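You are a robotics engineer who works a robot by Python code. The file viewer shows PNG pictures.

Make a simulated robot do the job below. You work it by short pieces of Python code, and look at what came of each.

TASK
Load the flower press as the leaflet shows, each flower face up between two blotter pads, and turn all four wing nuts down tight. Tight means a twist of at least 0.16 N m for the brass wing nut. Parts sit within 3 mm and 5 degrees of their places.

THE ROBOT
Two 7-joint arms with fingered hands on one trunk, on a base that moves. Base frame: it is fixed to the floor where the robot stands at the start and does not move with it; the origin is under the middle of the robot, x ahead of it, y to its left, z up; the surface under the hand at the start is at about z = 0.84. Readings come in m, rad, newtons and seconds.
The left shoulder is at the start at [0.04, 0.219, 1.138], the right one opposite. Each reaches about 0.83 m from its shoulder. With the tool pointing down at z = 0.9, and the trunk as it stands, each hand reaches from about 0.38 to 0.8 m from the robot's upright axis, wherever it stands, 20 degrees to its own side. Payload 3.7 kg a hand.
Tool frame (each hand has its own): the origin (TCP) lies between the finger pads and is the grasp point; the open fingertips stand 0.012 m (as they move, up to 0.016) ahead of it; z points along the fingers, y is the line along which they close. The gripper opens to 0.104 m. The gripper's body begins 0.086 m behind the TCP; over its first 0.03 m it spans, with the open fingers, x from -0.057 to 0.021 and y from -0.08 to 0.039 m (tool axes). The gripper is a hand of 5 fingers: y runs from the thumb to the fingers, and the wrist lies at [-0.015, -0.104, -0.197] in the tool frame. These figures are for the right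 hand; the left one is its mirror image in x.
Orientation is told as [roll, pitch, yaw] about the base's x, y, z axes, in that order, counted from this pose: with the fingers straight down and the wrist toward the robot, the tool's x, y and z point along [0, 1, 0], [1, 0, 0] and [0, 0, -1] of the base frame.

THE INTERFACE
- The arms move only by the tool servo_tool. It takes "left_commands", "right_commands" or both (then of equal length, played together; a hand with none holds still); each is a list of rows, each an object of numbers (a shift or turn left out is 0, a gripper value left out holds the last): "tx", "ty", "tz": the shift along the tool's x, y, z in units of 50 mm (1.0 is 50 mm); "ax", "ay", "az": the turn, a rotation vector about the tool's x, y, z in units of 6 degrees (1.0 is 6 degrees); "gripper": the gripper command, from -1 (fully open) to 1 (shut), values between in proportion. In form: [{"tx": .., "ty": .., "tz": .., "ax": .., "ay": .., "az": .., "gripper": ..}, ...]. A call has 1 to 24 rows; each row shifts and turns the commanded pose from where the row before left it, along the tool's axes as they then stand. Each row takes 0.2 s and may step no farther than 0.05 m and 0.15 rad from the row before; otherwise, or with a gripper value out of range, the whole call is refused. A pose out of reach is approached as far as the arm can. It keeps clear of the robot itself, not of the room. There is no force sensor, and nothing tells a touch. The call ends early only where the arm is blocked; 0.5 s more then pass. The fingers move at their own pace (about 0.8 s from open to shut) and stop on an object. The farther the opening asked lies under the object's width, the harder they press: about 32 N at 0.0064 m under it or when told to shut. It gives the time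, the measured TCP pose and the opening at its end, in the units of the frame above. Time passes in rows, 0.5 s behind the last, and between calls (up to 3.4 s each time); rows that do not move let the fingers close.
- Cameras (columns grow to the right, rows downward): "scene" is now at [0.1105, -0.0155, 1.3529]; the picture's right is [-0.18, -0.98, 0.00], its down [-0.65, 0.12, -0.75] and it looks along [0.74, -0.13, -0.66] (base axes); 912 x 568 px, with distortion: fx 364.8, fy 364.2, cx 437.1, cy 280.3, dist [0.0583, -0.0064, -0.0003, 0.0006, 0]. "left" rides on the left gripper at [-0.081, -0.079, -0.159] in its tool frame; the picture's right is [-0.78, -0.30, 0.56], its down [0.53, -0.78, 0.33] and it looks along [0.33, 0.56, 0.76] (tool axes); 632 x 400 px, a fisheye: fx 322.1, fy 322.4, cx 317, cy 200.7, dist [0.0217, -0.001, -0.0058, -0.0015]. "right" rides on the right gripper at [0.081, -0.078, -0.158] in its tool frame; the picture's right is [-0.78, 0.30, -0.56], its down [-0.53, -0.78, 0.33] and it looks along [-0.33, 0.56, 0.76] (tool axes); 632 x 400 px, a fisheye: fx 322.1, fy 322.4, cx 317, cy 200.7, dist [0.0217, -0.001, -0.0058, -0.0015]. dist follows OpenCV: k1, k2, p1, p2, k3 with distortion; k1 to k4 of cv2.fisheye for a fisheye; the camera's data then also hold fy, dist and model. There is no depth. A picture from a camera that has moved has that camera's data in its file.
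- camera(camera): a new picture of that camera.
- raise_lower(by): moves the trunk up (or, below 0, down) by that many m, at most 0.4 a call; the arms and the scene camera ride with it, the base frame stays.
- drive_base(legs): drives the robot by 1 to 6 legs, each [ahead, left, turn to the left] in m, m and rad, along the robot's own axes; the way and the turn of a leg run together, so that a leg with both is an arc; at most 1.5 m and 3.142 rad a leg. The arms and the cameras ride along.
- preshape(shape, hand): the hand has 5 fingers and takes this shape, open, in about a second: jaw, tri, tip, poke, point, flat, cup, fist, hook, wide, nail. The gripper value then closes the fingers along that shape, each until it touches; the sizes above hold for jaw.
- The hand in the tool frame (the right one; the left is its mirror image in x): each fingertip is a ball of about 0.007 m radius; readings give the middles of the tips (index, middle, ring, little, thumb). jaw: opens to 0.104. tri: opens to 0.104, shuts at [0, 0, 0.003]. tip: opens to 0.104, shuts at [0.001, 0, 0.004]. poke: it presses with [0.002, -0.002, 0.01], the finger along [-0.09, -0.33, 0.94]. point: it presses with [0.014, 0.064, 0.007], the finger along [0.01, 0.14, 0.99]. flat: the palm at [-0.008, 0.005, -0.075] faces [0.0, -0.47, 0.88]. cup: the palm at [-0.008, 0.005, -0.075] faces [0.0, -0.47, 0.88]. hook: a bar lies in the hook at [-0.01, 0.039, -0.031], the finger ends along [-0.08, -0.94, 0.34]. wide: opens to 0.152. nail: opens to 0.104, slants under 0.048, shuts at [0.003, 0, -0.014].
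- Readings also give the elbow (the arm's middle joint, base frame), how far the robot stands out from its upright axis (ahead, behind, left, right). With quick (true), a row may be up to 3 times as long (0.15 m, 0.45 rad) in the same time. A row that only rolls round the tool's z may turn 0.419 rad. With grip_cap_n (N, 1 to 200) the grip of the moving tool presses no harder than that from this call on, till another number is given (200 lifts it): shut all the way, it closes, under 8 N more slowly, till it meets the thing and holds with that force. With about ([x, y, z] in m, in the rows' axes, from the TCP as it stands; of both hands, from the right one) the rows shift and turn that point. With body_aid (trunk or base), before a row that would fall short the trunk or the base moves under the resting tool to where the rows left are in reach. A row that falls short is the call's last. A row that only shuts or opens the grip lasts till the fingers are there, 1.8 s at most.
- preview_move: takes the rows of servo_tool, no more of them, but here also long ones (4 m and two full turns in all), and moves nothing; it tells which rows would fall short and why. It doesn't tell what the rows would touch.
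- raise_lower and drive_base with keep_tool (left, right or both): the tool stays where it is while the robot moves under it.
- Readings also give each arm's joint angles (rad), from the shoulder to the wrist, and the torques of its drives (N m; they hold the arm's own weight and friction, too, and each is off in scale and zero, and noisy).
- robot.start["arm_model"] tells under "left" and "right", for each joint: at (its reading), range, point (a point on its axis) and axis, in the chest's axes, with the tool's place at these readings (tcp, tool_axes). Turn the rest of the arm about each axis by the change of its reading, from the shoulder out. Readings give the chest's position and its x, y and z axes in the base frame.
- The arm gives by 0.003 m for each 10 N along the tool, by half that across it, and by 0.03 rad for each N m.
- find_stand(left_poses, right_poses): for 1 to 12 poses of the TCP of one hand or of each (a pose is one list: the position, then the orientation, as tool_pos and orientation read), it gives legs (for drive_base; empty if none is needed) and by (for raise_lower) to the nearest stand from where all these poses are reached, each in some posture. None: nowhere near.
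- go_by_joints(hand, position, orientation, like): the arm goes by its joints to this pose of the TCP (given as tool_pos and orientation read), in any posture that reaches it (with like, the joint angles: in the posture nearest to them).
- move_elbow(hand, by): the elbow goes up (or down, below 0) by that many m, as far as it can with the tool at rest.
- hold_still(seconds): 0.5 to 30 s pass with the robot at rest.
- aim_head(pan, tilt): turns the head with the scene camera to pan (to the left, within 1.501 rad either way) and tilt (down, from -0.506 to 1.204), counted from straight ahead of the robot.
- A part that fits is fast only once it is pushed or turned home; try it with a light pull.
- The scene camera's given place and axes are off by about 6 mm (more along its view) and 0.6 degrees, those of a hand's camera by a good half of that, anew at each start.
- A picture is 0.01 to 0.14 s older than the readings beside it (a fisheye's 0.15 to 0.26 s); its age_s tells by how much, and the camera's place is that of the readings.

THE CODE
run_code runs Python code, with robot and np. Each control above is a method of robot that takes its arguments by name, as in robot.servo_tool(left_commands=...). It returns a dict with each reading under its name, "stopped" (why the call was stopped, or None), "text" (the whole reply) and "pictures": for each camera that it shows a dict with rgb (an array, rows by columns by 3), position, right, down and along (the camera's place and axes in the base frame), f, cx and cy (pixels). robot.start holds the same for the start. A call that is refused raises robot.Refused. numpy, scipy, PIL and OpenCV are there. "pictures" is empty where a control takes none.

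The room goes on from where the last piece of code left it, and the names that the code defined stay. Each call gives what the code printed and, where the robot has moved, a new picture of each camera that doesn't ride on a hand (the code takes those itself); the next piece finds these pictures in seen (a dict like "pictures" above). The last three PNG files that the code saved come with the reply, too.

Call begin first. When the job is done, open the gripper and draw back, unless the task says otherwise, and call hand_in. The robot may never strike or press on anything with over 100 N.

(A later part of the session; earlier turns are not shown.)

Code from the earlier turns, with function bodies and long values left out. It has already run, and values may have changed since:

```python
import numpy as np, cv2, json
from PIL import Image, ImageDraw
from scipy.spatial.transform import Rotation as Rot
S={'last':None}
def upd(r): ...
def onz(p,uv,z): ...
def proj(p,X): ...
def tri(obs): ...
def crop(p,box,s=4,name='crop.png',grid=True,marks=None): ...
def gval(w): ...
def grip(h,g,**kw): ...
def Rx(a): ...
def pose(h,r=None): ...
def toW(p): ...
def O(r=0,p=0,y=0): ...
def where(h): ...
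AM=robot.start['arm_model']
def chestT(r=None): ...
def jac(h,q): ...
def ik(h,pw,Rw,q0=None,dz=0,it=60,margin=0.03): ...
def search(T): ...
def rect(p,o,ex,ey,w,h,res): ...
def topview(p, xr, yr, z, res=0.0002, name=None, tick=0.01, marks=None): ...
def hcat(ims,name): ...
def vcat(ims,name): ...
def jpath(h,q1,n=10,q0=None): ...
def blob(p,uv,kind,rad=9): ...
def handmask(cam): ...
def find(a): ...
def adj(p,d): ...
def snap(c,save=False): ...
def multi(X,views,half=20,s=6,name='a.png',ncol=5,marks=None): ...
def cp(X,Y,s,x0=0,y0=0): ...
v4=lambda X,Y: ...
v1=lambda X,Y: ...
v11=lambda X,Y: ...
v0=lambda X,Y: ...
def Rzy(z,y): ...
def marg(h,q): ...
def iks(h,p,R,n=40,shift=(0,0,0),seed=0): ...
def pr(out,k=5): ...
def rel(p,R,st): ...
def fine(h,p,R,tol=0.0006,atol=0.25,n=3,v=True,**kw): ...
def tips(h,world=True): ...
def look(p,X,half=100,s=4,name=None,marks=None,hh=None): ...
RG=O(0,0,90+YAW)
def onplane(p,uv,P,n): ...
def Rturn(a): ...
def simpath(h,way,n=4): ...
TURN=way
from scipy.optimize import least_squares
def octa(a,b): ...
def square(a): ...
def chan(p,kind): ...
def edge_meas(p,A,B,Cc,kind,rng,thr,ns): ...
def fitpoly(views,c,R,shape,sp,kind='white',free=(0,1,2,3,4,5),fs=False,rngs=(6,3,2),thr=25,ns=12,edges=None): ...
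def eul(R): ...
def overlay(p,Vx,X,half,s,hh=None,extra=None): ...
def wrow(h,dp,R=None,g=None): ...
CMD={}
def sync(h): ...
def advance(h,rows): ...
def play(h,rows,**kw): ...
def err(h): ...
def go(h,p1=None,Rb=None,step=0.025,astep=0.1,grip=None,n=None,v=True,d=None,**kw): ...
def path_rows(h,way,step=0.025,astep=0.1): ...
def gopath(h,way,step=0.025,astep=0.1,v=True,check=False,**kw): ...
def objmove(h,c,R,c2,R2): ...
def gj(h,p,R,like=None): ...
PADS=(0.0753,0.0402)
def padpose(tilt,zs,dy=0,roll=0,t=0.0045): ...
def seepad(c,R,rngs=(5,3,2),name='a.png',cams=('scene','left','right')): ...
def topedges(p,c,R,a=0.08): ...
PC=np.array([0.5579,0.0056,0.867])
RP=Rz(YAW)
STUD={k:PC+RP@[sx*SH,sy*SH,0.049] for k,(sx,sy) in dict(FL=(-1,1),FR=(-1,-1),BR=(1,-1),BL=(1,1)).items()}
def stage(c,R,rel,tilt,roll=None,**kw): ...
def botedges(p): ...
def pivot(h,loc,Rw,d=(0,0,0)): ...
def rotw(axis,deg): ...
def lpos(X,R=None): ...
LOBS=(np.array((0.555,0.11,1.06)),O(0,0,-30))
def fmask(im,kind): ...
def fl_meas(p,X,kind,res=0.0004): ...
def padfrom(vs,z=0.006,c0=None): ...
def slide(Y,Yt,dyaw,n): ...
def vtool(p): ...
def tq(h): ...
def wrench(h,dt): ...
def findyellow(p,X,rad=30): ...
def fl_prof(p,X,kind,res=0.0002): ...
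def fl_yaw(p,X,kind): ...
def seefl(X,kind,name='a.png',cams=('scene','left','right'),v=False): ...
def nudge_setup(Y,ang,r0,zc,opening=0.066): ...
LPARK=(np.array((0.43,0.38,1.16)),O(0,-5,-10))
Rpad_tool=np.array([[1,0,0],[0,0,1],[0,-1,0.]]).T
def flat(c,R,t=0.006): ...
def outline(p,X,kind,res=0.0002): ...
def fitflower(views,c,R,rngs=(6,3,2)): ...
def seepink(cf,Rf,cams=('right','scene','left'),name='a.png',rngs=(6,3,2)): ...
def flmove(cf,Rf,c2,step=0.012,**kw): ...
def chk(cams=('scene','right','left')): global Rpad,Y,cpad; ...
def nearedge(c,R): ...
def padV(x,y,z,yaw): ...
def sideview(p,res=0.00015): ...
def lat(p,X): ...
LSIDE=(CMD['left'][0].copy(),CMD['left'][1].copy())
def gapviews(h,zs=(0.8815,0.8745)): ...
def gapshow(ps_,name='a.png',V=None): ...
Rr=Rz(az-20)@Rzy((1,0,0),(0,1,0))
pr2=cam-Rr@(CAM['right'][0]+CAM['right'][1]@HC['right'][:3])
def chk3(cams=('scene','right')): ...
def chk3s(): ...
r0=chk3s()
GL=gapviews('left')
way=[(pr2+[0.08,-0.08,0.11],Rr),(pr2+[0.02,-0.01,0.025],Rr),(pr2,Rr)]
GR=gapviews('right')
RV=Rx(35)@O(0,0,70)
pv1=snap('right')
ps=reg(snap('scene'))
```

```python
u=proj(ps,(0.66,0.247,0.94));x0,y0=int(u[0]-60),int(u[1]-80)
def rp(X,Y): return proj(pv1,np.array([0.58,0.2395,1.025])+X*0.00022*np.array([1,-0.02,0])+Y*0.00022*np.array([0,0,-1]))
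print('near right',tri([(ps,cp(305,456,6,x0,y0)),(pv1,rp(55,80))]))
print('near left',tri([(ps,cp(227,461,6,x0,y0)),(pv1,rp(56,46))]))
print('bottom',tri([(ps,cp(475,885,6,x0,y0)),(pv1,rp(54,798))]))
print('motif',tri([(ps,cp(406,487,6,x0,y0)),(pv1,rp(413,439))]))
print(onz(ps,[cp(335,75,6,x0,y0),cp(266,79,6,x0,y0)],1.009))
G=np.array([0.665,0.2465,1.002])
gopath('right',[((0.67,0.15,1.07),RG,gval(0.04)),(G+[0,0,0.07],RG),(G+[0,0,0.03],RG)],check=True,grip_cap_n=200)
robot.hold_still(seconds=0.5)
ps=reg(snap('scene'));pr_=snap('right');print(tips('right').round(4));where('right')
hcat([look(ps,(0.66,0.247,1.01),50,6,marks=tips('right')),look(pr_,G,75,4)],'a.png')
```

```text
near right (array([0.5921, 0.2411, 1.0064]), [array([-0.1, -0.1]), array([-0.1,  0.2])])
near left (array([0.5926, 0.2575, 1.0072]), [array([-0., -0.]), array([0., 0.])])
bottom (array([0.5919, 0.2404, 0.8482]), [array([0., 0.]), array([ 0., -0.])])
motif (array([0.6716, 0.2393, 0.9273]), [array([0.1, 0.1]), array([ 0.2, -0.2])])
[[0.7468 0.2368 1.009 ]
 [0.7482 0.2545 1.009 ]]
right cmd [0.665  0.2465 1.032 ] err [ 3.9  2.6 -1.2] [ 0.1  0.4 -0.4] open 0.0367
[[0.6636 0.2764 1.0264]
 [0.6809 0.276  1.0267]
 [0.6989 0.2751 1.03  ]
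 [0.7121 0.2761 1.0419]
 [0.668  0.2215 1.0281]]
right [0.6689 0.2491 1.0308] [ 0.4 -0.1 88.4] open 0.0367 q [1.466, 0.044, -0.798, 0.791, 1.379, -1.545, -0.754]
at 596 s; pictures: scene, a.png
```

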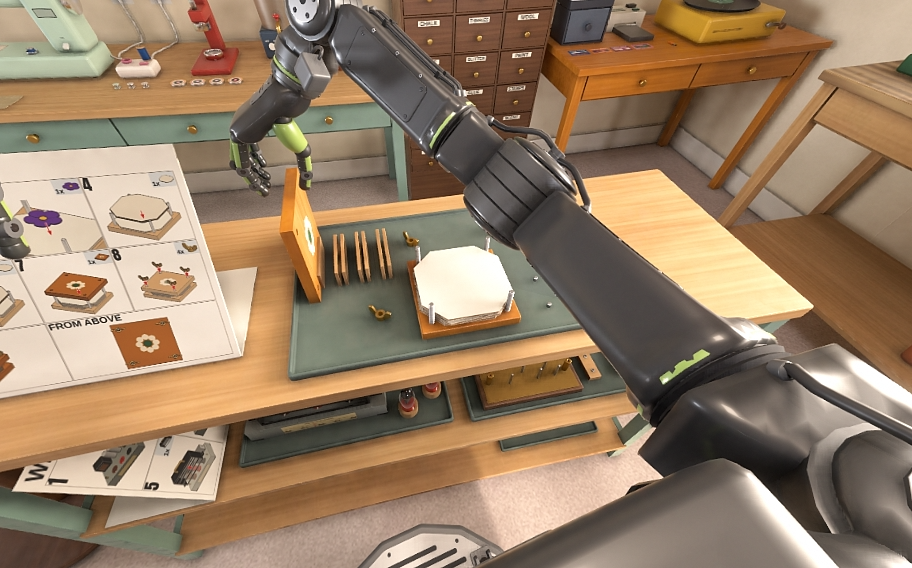

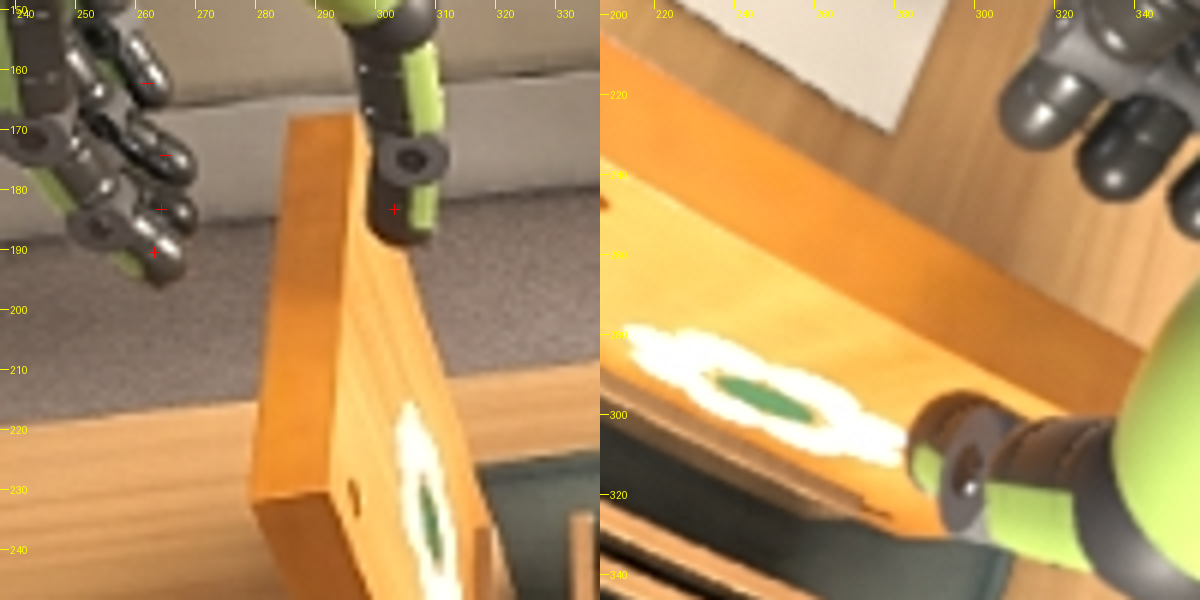

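```python
go('right',G+[-0.002,-0.0012,-0.0005],step=0.007)
grip('right',1,grip_cap_n=200);play('right',[{},{}]);print(tips('right',False).ravel())
def motif(p,X,rad=None):
    u=proj(p,X);im=p['rgb'].astype(float);rad=rad or 40
    x0,y0=max(int(u[0])-rad,0),max(int(u[1])-rad,0);w=im[y0:y0+2*rad,x0:x0+2*rad]
    m=((w[...,1]>w[...,0]+12)&(w[...,1]>w[...,2]+15)&(w[...,0]<0.75*w[...,1])).astype(np.uint8)
    n,lab,st,ce=cv2.connectedComponentsWithStats(m)
    if n<2: return None
    k=1+np.argmin([np.linalg.norm(ce[i]+[x0,y0]-u)+(100 if st[i,4]<8 else 0) for i in range(1,n)])
    return ce[k]+[x0,y0]
robot.hold_still(seconds=0.5);pa=snap('right');m0=motif(pa,(0.672,0.239,0.928));t0=tq('right');print(m0,onplane(pa,m0,(0.672,0.239,0.928),np.array([0,1,0])))
go('right',d=(0,0,0.008),step=0.003)
for i in range(3):
    robot.hold_still(seconds=2);upd(robot.hold_still(seconds=0.5));p=snap('right');m=motif(p,(0.672,0.239,0.934));print(m,onplane(p,m,(0.672,0.239,0.928),np.array([0,1,0])),pose('right')[0],wrench('right',tq('right')-t0).round(1),S['last']['right_opening'])
print(tips('right',False).ravel())
hcat([look(pa,G,100,3),look(p,G+[0,0,0.008],100,3)],'a.png')
```

```text
right cmd [0.663  0.2453 1.0015] err [ 2.5  1.4 -0.2] [ 0.1  0.3 -0.4] open 0.0367
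right open 0.0118
[ 0.0067  0.0107  0.0042 -0.0111  0.0127  0.0042 -0.0272  0.013   0.0007 -0.0433  0.0087 -0.0119  0.0006 -0.0138  0.0033]
[266.5323 293.7581] [0.6734 0.239  0.9276]
right cmd [0.663  0.2453 1.0095] err [ 1.3  1.2 -0.3] [ 0.1  0.3 -0. ] open 0.0076
[265.127  293.0952] [0.6701 0.239  0.9395] [0.6645 0.249  1.0098] [-0.5 -0.1 -3.8] 0.0076
[265.4262 293.1967] [0.6703 0.239  0.9395] [0.6645 0.2489 1.0098] [-0.7 -0.3 -3.8] 0.0076
[265.6441 293.3051] [0.6705 0.239  0.9391] [0.6644 0.2488 1.0098] [-0.9 -0.1 -4.3] 0.0077
[ 0.0053  0.0112  0.0036 -0.0111  0.0127  0.0042 -0.0279  0.0121  0.0009 -0.0431  0.0091 -0.0123 -0.0003 -0.0145  0.0029]
at 609 s; pictures: scene, a.png
```

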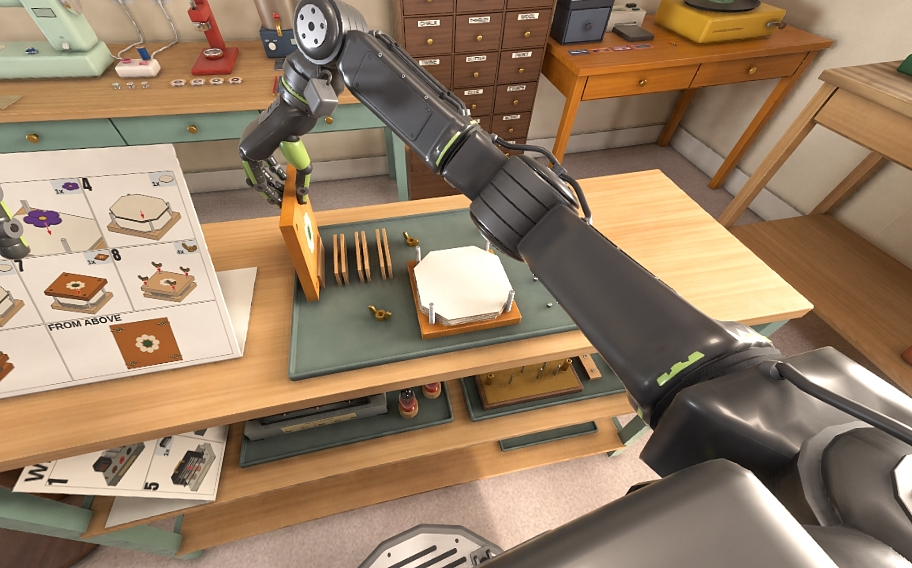

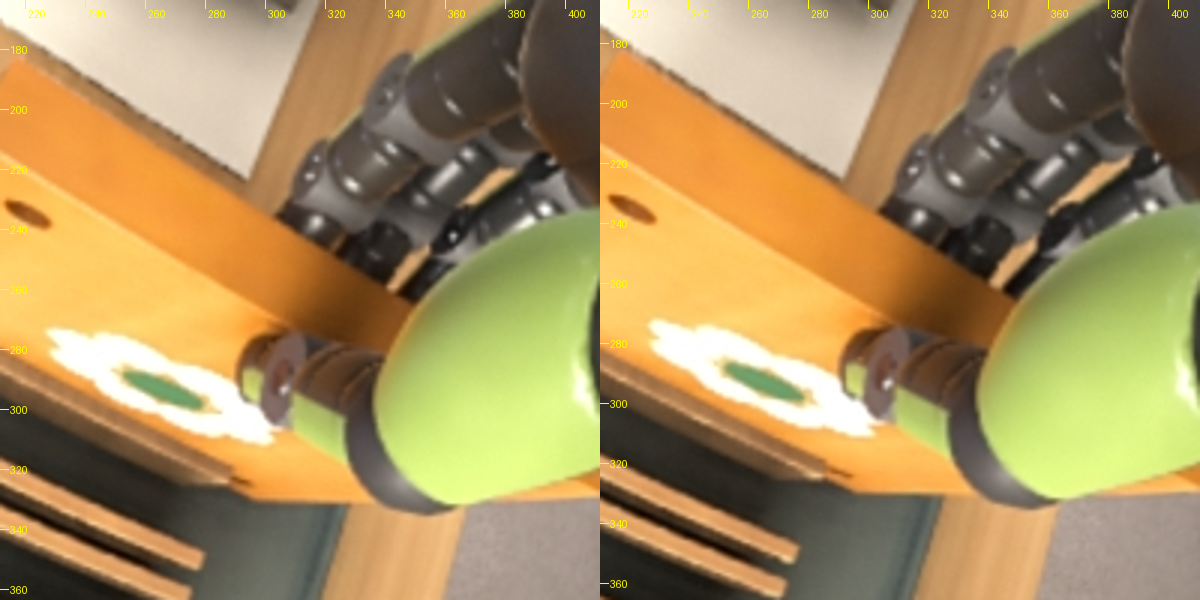

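```python
import inspect
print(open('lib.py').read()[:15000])
print(CMD['right'][0], pose('right'))
print(TURN)
print(Rpad_tool)
```

```text
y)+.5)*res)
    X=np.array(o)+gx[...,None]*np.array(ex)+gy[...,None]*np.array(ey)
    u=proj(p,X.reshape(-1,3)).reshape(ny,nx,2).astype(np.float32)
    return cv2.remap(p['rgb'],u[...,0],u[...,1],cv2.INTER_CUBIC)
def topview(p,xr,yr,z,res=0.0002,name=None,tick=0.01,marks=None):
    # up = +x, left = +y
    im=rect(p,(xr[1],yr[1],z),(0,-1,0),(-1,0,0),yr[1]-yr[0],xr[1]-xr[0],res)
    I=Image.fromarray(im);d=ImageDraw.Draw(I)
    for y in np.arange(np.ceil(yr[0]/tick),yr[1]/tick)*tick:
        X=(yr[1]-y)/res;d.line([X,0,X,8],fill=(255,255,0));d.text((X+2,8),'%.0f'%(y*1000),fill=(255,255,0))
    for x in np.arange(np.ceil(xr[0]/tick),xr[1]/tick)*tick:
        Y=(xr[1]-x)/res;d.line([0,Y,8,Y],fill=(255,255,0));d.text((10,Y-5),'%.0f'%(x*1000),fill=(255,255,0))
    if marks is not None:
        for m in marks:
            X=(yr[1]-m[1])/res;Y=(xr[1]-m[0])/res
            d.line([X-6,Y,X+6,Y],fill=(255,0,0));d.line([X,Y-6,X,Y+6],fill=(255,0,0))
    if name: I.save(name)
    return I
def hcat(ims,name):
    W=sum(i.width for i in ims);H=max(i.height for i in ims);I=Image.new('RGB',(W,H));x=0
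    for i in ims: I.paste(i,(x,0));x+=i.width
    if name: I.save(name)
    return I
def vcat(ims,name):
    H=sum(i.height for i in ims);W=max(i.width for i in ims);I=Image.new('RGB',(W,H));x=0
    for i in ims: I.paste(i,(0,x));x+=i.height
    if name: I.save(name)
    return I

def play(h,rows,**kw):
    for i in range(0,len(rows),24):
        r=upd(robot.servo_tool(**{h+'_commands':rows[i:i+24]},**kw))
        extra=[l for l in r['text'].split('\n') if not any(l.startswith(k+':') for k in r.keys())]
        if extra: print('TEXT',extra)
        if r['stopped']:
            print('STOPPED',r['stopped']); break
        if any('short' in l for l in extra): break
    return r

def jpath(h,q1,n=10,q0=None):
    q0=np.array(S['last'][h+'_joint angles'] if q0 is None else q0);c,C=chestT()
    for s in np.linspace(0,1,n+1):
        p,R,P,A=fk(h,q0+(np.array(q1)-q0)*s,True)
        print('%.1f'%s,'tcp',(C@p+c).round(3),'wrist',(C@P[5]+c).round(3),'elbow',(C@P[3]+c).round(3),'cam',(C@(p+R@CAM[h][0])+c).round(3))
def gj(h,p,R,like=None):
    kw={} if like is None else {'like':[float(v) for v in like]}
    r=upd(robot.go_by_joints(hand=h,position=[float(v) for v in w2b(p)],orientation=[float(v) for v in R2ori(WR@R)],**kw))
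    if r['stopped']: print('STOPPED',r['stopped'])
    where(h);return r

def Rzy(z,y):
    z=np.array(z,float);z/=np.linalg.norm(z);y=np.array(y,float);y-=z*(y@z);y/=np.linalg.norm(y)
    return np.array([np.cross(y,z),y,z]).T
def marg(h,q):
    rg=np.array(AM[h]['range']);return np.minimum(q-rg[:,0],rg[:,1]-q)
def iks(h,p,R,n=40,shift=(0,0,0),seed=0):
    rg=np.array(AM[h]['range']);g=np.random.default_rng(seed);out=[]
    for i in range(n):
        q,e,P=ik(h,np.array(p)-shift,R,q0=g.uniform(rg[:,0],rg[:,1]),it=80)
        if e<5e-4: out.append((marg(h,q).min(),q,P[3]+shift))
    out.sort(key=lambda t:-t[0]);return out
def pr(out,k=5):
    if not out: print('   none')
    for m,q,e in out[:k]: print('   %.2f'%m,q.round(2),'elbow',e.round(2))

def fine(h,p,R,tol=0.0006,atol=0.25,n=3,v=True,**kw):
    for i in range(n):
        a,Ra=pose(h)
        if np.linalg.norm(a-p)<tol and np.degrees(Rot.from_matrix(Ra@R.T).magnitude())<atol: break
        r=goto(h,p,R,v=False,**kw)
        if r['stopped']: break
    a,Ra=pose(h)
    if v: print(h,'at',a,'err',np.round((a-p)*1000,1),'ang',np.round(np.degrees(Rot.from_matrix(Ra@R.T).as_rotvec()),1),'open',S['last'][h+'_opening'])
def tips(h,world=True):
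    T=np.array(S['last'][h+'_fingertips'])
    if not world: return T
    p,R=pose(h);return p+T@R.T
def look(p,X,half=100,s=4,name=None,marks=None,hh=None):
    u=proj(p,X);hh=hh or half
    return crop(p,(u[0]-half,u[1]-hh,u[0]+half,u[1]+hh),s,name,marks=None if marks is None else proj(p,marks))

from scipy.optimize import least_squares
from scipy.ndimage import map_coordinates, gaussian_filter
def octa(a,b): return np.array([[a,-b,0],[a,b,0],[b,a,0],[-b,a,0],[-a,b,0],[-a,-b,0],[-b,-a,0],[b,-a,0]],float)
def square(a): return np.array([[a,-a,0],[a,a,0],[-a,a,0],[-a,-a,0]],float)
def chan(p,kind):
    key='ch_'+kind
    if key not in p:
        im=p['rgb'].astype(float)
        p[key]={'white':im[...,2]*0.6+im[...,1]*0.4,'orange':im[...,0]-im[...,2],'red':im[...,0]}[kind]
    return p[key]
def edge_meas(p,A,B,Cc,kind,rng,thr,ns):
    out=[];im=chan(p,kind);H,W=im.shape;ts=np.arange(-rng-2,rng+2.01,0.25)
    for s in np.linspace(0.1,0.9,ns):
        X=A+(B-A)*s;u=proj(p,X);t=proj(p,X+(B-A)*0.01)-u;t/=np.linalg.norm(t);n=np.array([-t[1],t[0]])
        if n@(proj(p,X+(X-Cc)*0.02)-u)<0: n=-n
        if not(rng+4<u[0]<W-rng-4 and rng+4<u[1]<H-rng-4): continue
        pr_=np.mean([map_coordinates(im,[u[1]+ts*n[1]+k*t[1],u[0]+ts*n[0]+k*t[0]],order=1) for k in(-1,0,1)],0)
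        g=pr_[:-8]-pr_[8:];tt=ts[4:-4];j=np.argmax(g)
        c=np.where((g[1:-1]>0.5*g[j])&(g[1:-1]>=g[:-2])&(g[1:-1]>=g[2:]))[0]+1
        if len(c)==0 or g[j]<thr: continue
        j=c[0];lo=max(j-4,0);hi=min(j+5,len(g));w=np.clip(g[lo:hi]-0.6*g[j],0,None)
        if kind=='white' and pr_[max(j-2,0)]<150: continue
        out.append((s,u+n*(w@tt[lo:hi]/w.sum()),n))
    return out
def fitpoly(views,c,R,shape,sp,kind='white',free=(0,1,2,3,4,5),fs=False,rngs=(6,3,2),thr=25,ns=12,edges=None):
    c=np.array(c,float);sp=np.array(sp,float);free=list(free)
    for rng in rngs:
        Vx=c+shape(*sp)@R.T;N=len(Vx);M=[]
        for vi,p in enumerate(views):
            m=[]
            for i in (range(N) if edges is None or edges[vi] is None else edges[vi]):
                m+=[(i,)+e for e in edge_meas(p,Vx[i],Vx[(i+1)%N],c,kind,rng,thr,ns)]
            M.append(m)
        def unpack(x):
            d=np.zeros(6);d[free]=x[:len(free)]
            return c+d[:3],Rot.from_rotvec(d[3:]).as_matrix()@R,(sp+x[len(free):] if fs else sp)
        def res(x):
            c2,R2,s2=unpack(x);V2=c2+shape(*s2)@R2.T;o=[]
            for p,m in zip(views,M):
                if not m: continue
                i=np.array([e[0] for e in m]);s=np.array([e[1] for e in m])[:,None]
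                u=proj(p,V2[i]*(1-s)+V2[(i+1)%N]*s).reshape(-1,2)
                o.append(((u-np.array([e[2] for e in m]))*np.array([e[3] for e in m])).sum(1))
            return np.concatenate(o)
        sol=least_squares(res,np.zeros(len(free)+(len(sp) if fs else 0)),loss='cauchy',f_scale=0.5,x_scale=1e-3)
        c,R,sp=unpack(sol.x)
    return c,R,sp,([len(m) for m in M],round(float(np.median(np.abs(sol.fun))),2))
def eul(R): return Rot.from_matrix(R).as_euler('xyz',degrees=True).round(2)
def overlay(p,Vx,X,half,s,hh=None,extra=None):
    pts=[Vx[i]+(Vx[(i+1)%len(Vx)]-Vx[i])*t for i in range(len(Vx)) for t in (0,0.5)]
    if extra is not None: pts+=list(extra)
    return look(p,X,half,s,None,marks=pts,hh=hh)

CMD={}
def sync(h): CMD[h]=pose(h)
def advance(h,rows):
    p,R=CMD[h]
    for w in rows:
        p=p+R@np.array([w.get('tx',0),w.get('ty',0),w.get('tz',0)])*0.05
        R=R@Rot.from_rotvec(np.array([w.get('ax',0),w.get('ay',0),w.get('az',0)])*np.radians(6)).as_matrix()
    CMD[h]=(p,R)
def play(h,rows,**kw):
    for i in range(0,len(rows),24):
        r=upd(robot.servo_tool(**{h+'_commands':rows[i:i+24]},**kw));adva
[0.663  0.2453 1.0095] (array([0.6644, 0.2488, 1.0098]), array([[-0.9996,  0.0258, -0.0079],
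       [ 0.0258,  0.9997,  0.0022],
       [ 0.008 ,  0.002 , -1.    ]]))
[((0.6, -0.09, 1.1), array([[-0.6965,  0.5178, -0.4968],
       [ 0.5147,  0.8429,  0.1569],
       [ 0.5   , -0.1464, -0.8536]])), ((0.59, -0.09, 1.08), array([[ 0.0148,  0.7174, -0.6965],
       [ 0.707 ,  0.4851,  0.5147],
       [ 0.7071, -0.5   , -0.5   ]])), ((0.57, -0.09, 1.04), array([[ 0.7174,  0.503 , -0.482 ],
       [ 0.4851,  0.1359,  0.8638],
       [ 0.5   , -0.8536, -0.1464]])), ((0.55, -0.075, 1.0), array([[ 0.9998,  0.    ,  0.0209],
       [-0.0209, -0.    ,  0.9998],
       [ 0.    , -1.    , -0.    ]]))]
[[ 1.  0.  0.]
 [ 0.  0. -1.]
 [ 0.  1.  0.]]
at 609 s; pictures: none, as the robot has not moved
```

```python
t=open('lib.py').read()
go('right',(0.663,0.2453,1.05),step=0.008)
go('right',(0.663,0.2453,1.11),step=0.012)
robot.hold_still(seconds=0.5)
pb=snap('right');ps_=snap('scene')
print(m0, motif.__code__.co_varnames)
hcat([Image.fromarray(pa['rgb']),Image.fromarray(pb['rgb'])],'a.png')
```

```text
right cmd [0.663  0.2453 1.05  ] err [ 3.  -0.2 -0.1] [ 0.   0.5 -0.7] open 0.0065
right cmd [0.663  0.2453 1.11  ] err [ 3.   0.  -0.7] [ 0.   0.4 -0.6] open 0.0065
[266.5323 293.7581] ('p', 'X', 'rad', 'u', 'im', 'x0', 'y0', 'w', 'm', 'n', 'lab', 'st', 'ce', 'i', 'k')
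at 613 s; pictures: scene, a.png
```

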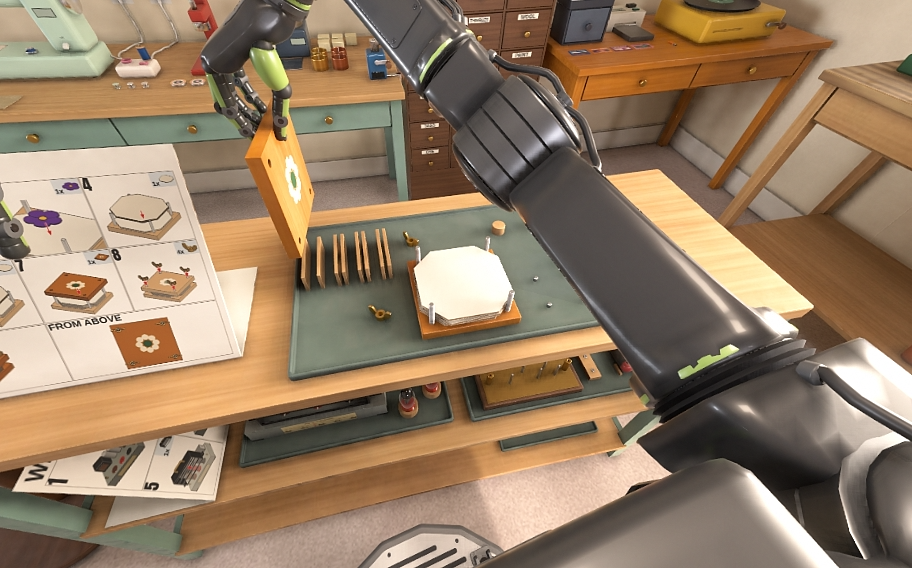

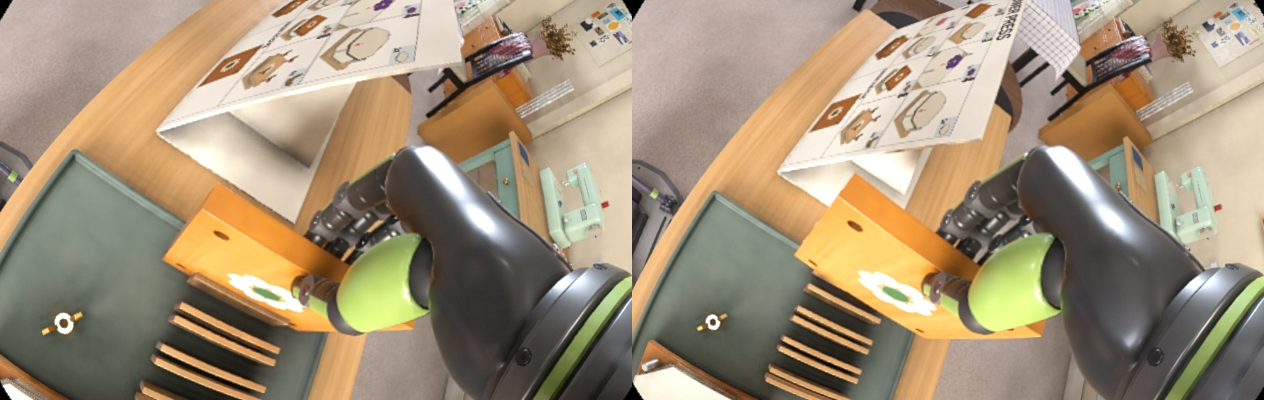

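```python
print(tips('right',False))
pt,Rt=pose('right')
hcat([crop(ps_,(190,60,360,280),4,None),crop(pb,(140,120,440,360),3.6,None)],'a.png')
robot.hold_still(seconds=2)
pc=snap('right')
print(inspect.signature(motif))
Xm=pt+Rt@np.array([-0.005,-0.015,0.072])
print(proj(pb,Xm),motif(pb,Xm),motif(pc,Xm))
```

```text
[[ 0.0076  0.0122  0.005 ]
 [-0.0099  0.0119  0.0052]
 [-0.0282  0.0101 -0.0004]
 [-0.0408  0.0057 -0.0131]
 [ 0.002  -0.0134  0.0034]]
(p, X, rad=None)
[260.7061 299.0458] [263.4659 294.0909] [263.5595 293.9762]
at 615 s; pictures: scene, a.png
```

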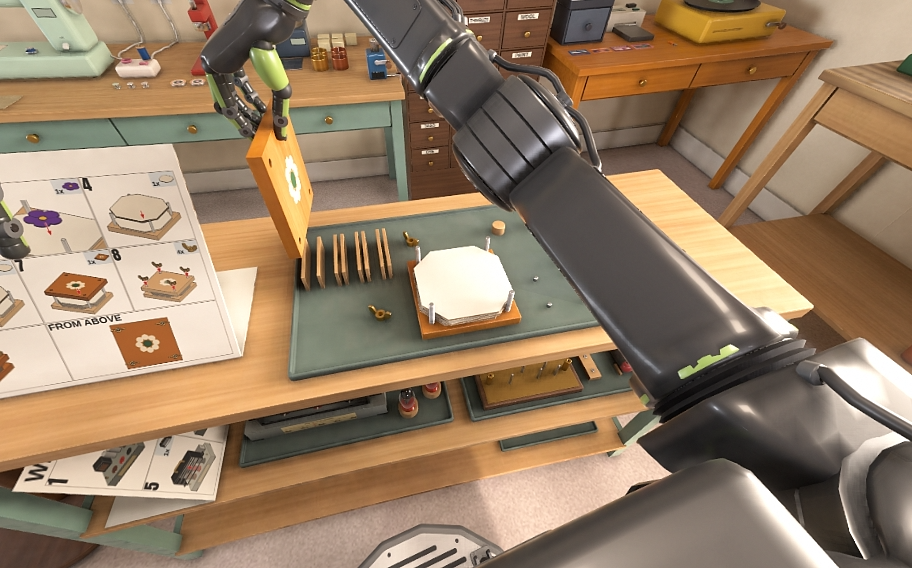

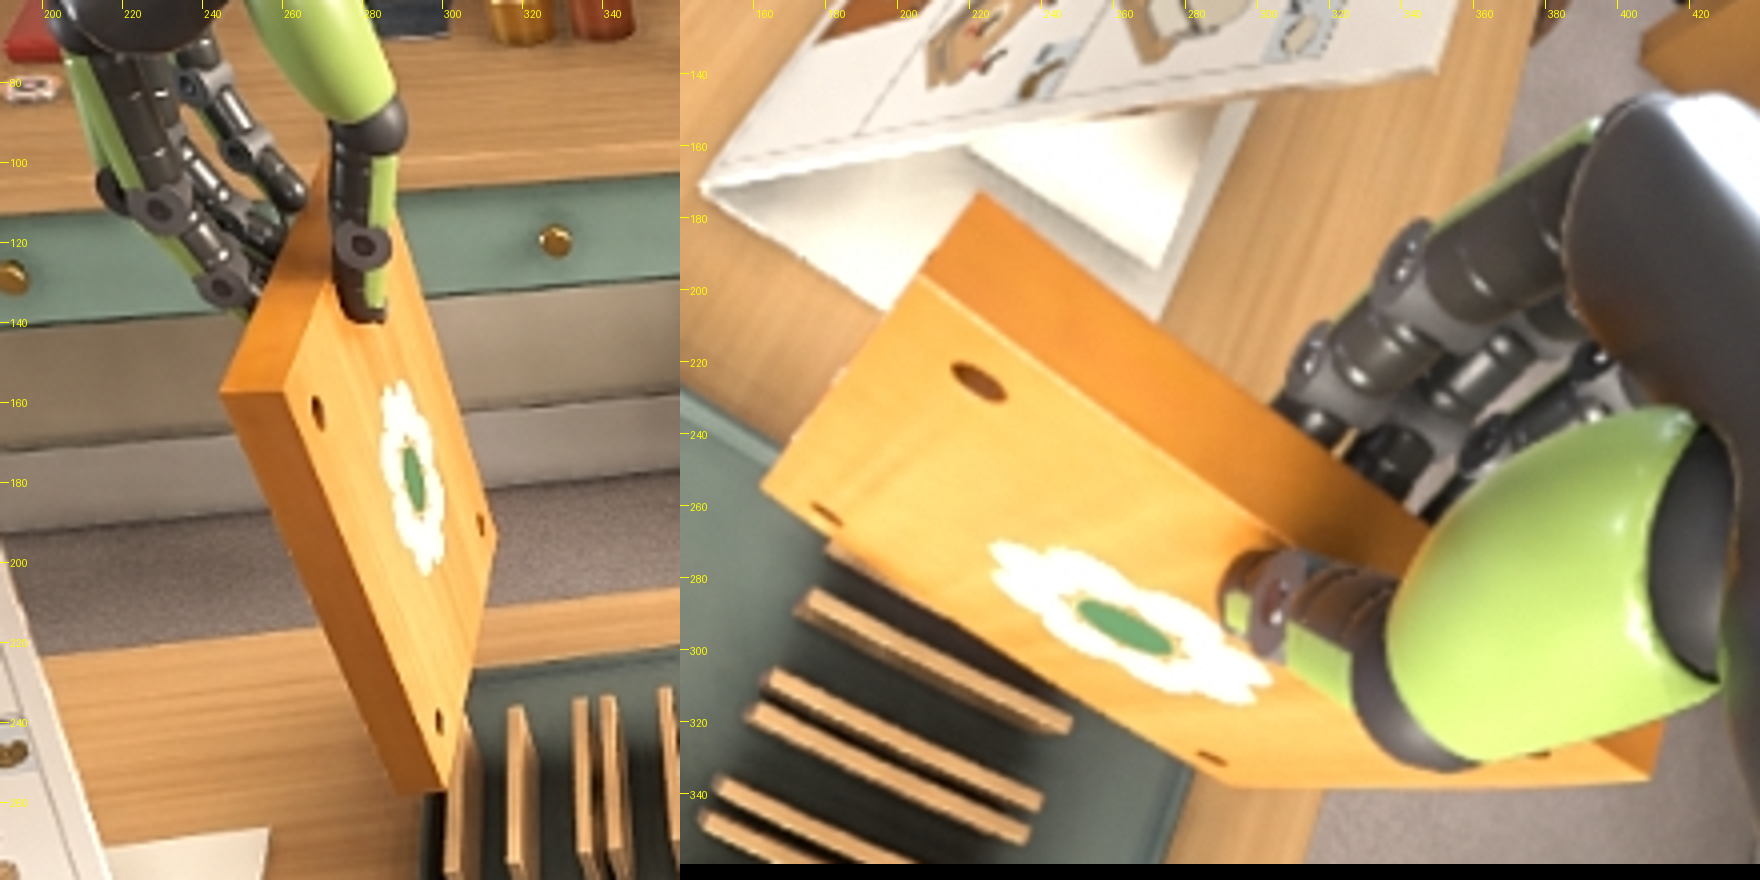

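```python
src='''
def pnp(obs,c,R,free=(0,1,2,3,4,5)):
    free=list(free)
    def un(x):
        d=np.zeros(6);d[free]=x
        return c+d[:3],Rot.from_rotvec(d[3:]).as_matrix()@R
    def res(x):
        c2,R2=un(x)
        return np.concatenate([proj(p,c2+R2@np.array(L))-np.array(u) for p,L,u in obs])
    sol=least_squares(res,np.zeros(len(free)),loss='soft_l1',f_scale=0.5,x_scale=1e-3)
    return (*un(sol.x),sol.fun.round(1))
HO=0.0619
def intool(c,R,T=None):
    pt,Rt=T or pose('right')
    return (Rt.T@(c-pt)*1000).round(1),eul(Rpad_tool.T@Rt.T@R)
'''
exec(src);open('lib.py','a').write(src)
a=0.08;h_=HO
def cc(x,y): return ((x-680)/3.6+140-.5,y/3.6+120-.5)
def cs(x,y): return (x/4+190-.5,y/4+60-.5)
# plate axes: x=tool x, y=tool z, z=-tool y ; origin at the motif face centre
obs=[(pb,(a,-a,0),cc(919,272)),(pb,(a,a,0),cc(761,486)),(pb,(-a,a,0),cc(1238,787)),(pb,(-a,-a,0),cc(1650,778)),(pb,(h_,-h_,0),cc(978,383)),(pb,(h_,h_,0),cc(826,514)),(pb,(-h_,h_,0),cc(1211,758)),(pb,(0,0,0),(263.5,294.1))]
obs2=[(ps_,(a,-a,0),cs(285,393)),(ps_,(a,a,0),cs(447,793)),(ps_,(-a,a,0),cs(497,540)),(ps_,(h_,-h_,0),cs(318,411)),(ps_,(h_,h_,0),cs(438,721)),(ps_,(-h_,h_,0),cs(481,523)),(ps_,(0,0,0),cs(414,478))]
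pt,Rt=pose('right')
for o in (obs,obs2,obs+obs2):
    c,R,e=pnp(o,pt+Rt@np.array([-0.005,-0.01,0.072]),Rt@Rpad_tool);print(intool(c,R),e)
c,R,e=pnp(obs,c,R)
for th in (0.014,0.015,0.016): print(th,proj(pb,c+R@np.array([a,-a,-th])),cc(980,192))
CPL=(Rt.T@(c-pt),Rt.T@R)
```

```text
(array([-5.7, -9.9, 72.6]), array([ 0.22,  5.2 , -0.07])) [-0.3  0.  -0.2  0.3 -2.2 -0.4  0.1  0.3  0.4 -0.2  0.7  0.3  0.2  0.1 -0.  -0.6]
(array([ -7.9, -11.4,  75. ]), array([0.3 , 5.08, 0.03])) [-0.2 -0.8 -0.2 -0.3  0.  -1.1  0.3  0.7  0.3  0.3 -0.   0.4 -0.1  0.1]
(array([ -5.8, -10.1,  73.1]), array([0.5 , 5.14, 0.01])) [-0.5  0.4 -0.5  1.1 -2.4  0.1 -0.2  0.1  0.2  0.1  0.5  1.1  0.   0.6 -0.3 -0.1 -2.6 -1.4 -1.4 -0.1 -0.9 -1.2 -1.8  0.2 -1.   0.3 -1.   0.2 -1.5 -0.1]
0.014 [219.7042 176.0407] (222.83333333333331, 172.83333333333331)
0.015 [220.6806 174.7454] (222.83333333333331, 172.83333333333331)
0.016 [221.6524 173.4587] (222.83333333333331, 172.83333333333331)
at 615 s; pictures: none, as the robot has not moved
```

```python
i=t.find('def ik(');print(t[i:i+1200])
print(np.array(AM['right']['range']).round(2).tolist())
print(S['last']['right_joint angles'], chestT()[0], S['last']['right_elbow'] if 'right_elbow' in S['last'] else list(S['last'].keys()))
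simpath('right',[((0.61,-0.08,1.13),RG)]+[(np.array(p)+[0,0,0.03],R) for p,R in TURN])
```

```text
    # up = +x, left =
[[-1.15, 2.97], [-0.4, 2.57], [-2.57, 2.57], [0.03, 2.51], [-2.86, 2.86], [-2.01, 2.01], [-3.0, 3.0]]
[1.639, -0.005, -0.742, 0.644, 1.389, -1.648, -0.756] [0.0783 0.152  1.1371] [0.5626, -0.0015, 1.1751]
(h, way, n=4)
[ 0.61 -0.08  1.13] z [ 0.  0. -1.] [ 1.49  0.77 -0.65  1.18  1.75 -1.98 -0.85] err 0.0000 elbow [ 0.41 -0.24  1.13] wrist [ 0.62 -0.18  1.33]
[ 0.6  -0.09  1.13] z [-0.5   0.16 -0.85] [ 1.59  0.8  -0.87  0.97  1.9  -1.98 -0.25] err 0.0000 elbow [ 0.4  -0.24  1.15] wrist [ 0.65 -0.22  1.31]
[ 0.59 -0.09  1.11] z [-0.7   0.51 -0.5 ] [ 1.47  0.9  -0.9   1.01  2.03 -1.92  0.44] err 0.0000 elbow [ 0.39 -0.27  1.13] wrist [ 0.65 -0.25  1.25]
[ 0.57 -0.09  1.07] z [-0.48  0.86 -0.15] [ 1.23  1.15 -0.92  1.3   2.23 -1.67  1.16] err 0.0000 elbow [ 0.32 -0.32  1.1 ] wrist [ 0.6  -0.28  1.18]
[ 0.55  -0.075  1.03 ] z [ 0.02  1.   -0.  ] [ 1.06  1.41 -1.    1.67  2.37 -1.31  1.87] err 0.0000 elbow [ 0.25 -0.36  1.11] wrist [ 0.53 -0.27  1.13]
at 615 s; pictures: none, as the robot has not moved
```

```python
qa=np.array([1.49,0.77,-0.65,1.18,1.75,-1.98,-0.85]);qb=np.array([1.06,1.41,-1.,1.67,2.37,-1.31,1.87])
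for P_ in [(0.60,-0.09,1.12),(0.62,-0.2,1.08),(0.7,-0.15,1.08),(0.55,-0.2,1.05)]:
    print(P_)
    for tl in (-15,0,15,30,45,60,75,90):
        line='%3d '%tl
        for yw in range(90,-91,-20):
            s=(90-yw)/180
            q,e,P=ik('right',P_,O(0,0,yw)@Rx(tl),q0=qa*(1-s)+qb*s,it=80)
            line+=' %5.1f'%(q[5]) if e<1e-3 else '     x'
        print(line)
```

```text
(0.6, -0.09, 1.12)
-15   -1.9  -1.6  -1.3  -1.3  -1.4  -1.7  -2.0  -2.0  -2.0  -2.0
  0   -2.0  -1.8  -1.6  -1.6  -1.7  -1.8  -2.0  -2.0  -2.0  -2.0
 15   -2.0  -2.0  -1.9  -1.9  -1.9  -1.9  -2.0  -2.0  -2.0  -2.0
 30   -2.0  -2.0  -2.0  -2.0  -2.0  -2.0  -2.0  -2.0  -2.0  -2.0
 45   -2.0  -2.0  -2.0  -2.0  -2.0  -2.0  -2.0  -2.0  -2.0  -2.0
 60   -2.0  -2.0  -2.0  -2.0     x     x  -2.0  -2.0  -2.0  -2.0
 75   -2.0  -2.0     x     x     x     x     x  -2.0  -2.0  -1.8
 90   -2.0     x     x     x     x     x     x     x  -2.0  -1.6
(0.62, -0.2, 1.08)
-15   -2.0  -1.7  -1.3  -1.1  -1.1  -1.3  -1.7  -2.0  -2.0  -2.0
  0   -2.0  -1.8  -1.6  -1.5  -1.5  -1.6  -1.8  -2.0  -2.0  -1.9
 15   -2.0  -1.9  -1.8  -1.8  -1.8  -1.8  -1.9  -2.0  -2.0  -2.0
 30   -1.9  -2.0  -2.0  -2.0  -1.9  -2.0  -2.0  -2.0  -2.0  -2.0
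 45   -2.0  -2.0  -2.0  -2.0  -1.9  -1.9  -2.0  -2.0  -2.0  -2.0
 60   -2.0  -2.0  -2.0  -2.0     x     x     x  -2.0  -2.0  -2.0
 75   -2.0  -2.0     x     x     x     x     x     x  -2.0  -1.9
 90   -2.0  -2.0     x     x     x     x     x     x     x  -1.9
(0.7, -0.15, 1.08)
-15      x  -1.7  -1.4  -1.2  -1.2  -1.4  -1.6  -1.9  -2.0  -2.0
  0      x  -1.8  -1.6  -1.5  -1.5  -1.6  -1.7  -1.9  -2.0  -2.0
 15   -1.9  -1.9  -1.8  -1.7  -1.7  -1.7  -1.8  -1.9  -2.0  -1.9
 30   -1.9  -1.9  -1.9  -1.8  -1.8  -1.9  -1.9  -1.9  -1.9  -1.9
 45   -1.9  -1.9     x     x     x     x     x     x  -1.9  -1.9
 60   -1.9     x     x     x     x     x     x     x     x  -1.9
 75   -1.9     x     x     x     x     x     x     x     x  -1.9
 90   -1.9     x     x     x     x     x     x     x     x     x
(0.55, -0.2, 1.05)
-15   -1.9  -1.4  -1.0  -0.8  -0.8  -1.2  -1.7  -2.0  -2.0  -2.0
  0   -1.9  -1.7  -1.4  -1.3  -1.3  -1.5  -1.8  -2.0  -2.0  -1.9
 15   -1.9  -1.9  -1.7  -1.7  -1.7  -1.8  -1.9  -2.0  -2.0  -2.0
 30   -2.0  -2.0  -2.0  -1.9  -1.9  -2.0  -2.0  -2.0  -2.0  -2.0
 45   -2.0  -2.0  -2.0  -2.0  -2.0  -2.0  -2.0  -2.0  -2.0  -2.0
 60   -2.0  -2.0  -2.0  -2.0  -2.0  -2.0  -2.0  -2.0  -2.0  -1.8
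 75   -2.0  -2.0  -2.0  -2.0     x     x     x  -2.0  -2.0  -1.7
 90   -2.0  -2.0     x     x     x     x     x     x  -2.0  -1.7
at 615 s; pictures: none, as the robot has not moved
```

```python
def RT(yw,tl): return O(0,0,yw)@Rx(tl)
WAY=[((0.62,-0.10,1.11),RG),((0.60,-0.16,1.10),RT(45,0)),((0.58,-0.18,1.09),RT(0,0)),((0.57,-0.19,1.09),RT(-45,0)),((0.56,-0.19,1.09),RT(-90,0)),((0.55,-0.19,1.08),RT(-91.2,30)),((0.55,-0.18,1.05),RT(-91.2,60)),((0.55,-0.16,1.01),RT(-91.2,90)),((0.55,-0.075,1.0),RT(-91.2,90))]
simpath('right',WAY)
print(robot.preview_move(right_commands=path_rows('right',WAY,0.3,0.5))['text'][:900])
```

```text
[ 0.62 -0.1   1.11] z [ 0.  0. -1.] [ 1.45  0.79 -0.63  1.14  1.72 -1.98 -0.93] err 0.0000 elbow [ 0.4  -0.24  1.13] wrist [ 0.63 -0.2   1.31]
[ 0.6  -0.16  1.1 ] z [ 0.  0. -1.] [ 1.25  1.13 -0.55  1.56  1.6  -1.67 -0.27] err 0.0000 elbow [ 0.33 -0.32  1.11] wrist [ 0.54 -0.24  1.3 ]
[ 0.58 -0.18  1.09] z [ 0.  0. -1.] [ 1.2   1.27 -0.6   1.9   1.25 -1.67  0.6 ] err 0.0000 elbow [ 0.29 -0.34  1.12] wrist [ 0.48 -0.2   1.29]
[ 0.57 -0.19  1.09] z [ 0.  0. -1.] [ 1.76  1.21 -1.28  1.94  1.11 -1.98  1.43] err 0.0000 elbow [ 0.31 -0.33  1.17] wrist [ 0.49 -0.13  1.29]
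[ 0.56 -0.19  1.09] z [ 0.  0. -1.] [ 2.43  0.9  -2.26  1.73  1.57 -1.97  2.25] err 0.0000 elbow [ 0.32 -0.28  1.29] wrist [ 0.54 -0.09  1.29]
[ 0.55 -0.19  1.08] z [ 0.01  0.5  -0.87] [ 2.45  1.17 -2.17  1.64  1.79 -1.84  2.11] err 0.0000 elbow [ 0.28 -0.33  1.24] wrist [ 0.53 -0.2   1.3 ]
[ 0.55 -0.18  1.05] z [ 0.02  0.87 -0.5 ] [ 2.33  1.38 -2.14  1.54  2.08 -1.63  1.91] err 0.0000 elbow [ 0.25 -0.36  1.18] wrist [ 0.53 -0.3   1.24]
[ 0.55 -0.16  1.01] z [ 0.02  1.   -0.  ] [ 2.08  1.45 -2.22  1.43  2.59 -1.4   1.53] err 0.0000 elbow [ 0.24 -0.36  1.15] wrist [ 0.53 -0.36  1.11]
[ 0.55  -0.075  1.   ] z [ 0.02  1.   -0.  ] [ 2.05  1.4  -2.23  1.66  2.58 -1.14  1.65] err 0.0000 elbow [ 0.26 -0.36  1.16] wrist [ 0.53 -0.27  1.1 ]
every row is in reach
right fingertips at the last pose, as now bent (base frame): [[0.644, -0.09, 0.987], [0.627, -0.086, 0.988], [0.609, -0.085, 0.989], [0.592, -0.094, 0.993], [0.638, -0.091, 1.014]]
at 615 s; pictures: scene
```

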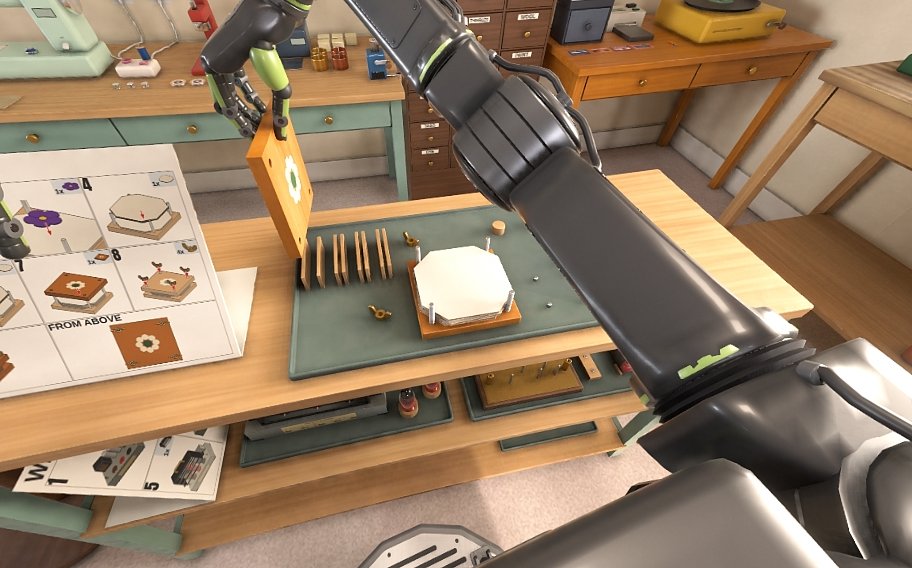

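```python
def plate_now():
    pt,Rt=pose('right');return pt+Rt@CPL[0],Rt@CPL[1]
def mchk(save=None):
    robot.hold_still(seconds=0.5);p=snap('right');c,R=plate_now();u=motif(p,c);print('motif',u,'pred',proj(p,c),'open',S['last']['right_opening']);S['pr']=p
    return u
gopath('right',WAY[:1],step=0.02,check=True)
u=mchk()
assert np.linalg.norm(u-[263.5,294.1])<2.5
gopath('right',WAY[1:3],step=0.02,astep=0.09,check=True)
u=mchk();where('right')
Image.fromarray(S['pr']['rgb']).save('a.png')
```

```text
right cmd [ 0.62 -0.1   1.11] err [0.6 1.2 0.7] [ 0.1  0.4 -0.6] open 0.0064
motif [263.9839 294.2097] pred [264.0438 295.904 ] open 0.0064
right cmd [ 0.58 -0.18  1.09] err [1.4 2.7 1.4] [ 0.2  0.3 -0.5] open 0.0064
motif [263.8986 294.1739] pred [264.6049 293.9191] open 0.0064
right [ 0.5814 -0.1773  1.0914] [ 0.2  0.3 -0.5] open 0.0064 q [1.339, 1.304, -0.768, 1.911, 1.29, -1.635, 0.635]
at 625 s; pictures: scene, a.png
```

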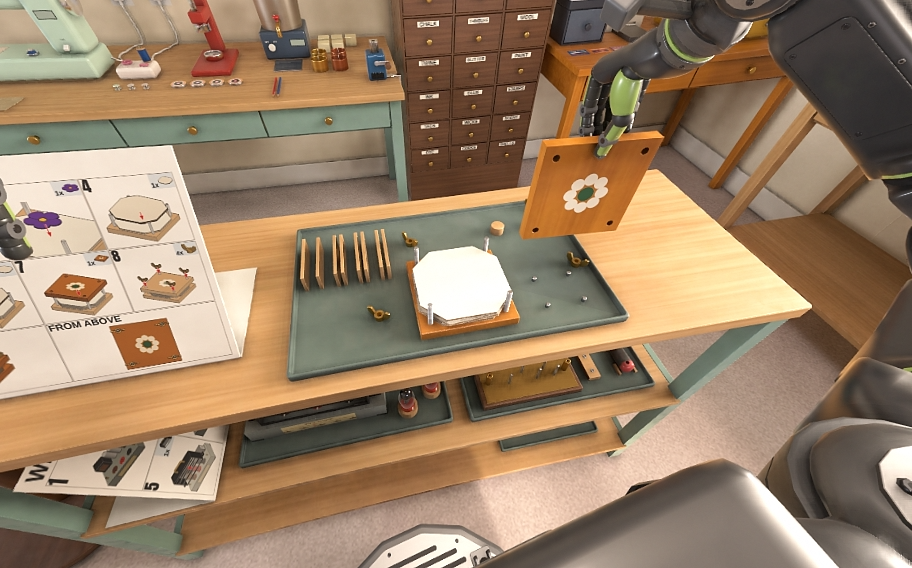

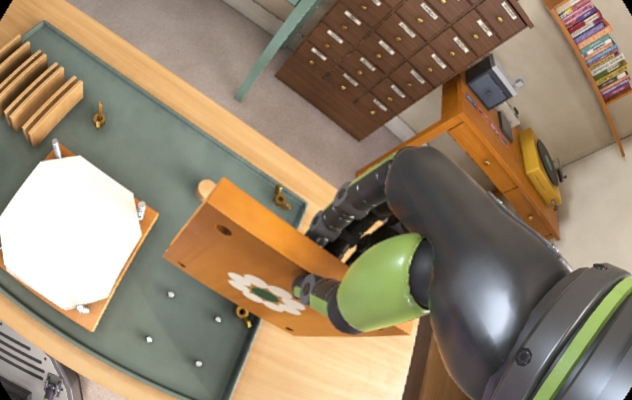

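```python
print(CMD['left'][0],LOBS[0])
gopath('left',[(np.array(LOBS[0])+[-0.03,0.08,0.06],LOBS[1]),(np.array(LOBS[0])+[0,0.02,0.01],LOBS[1])],step=0.04,astep=0.14,check=True)
robot.hold_still(seconds=0.5)
REFL=reg(snap('left'),True);REFS=reg(snap('scene'),True)
print(REFL['position'],STUD)
hcat([look(REFL,PC+[0,0,0.03],130,4,marks=list(STUD.values())),Image.fromarray(REFL['rgb'])],'a.png')
```

```text
[0.43 0.38 1.16] [0.555 0.11  1.06 ]
left cmd [0.555 0.13  1.07 ] err [ 1.6  1.5 -0.9] [-0.2 -0.   0.3] open 0.0
reg left [ 1.2 -0.2 -0.  -0.2  4.2 -1.4] 38 4 0.29
reg scene [-0.2  0.2 -0.5 -1.  -0.8 -1. ] 35 4 0.26
[0.4495 0.1042 1.2254] {'FL': array([0.4973, 0.0687, 0.916 ]), 'FR': array([ 0.4948, -0.055 ,  0.916 ]), 'BR': array([ 0.6185, -0.0575,  0.916 ]), 'BL': array([0.621 , 0.0662, 0.916 ])}
at 628 s; pictures: scene, a.png
```

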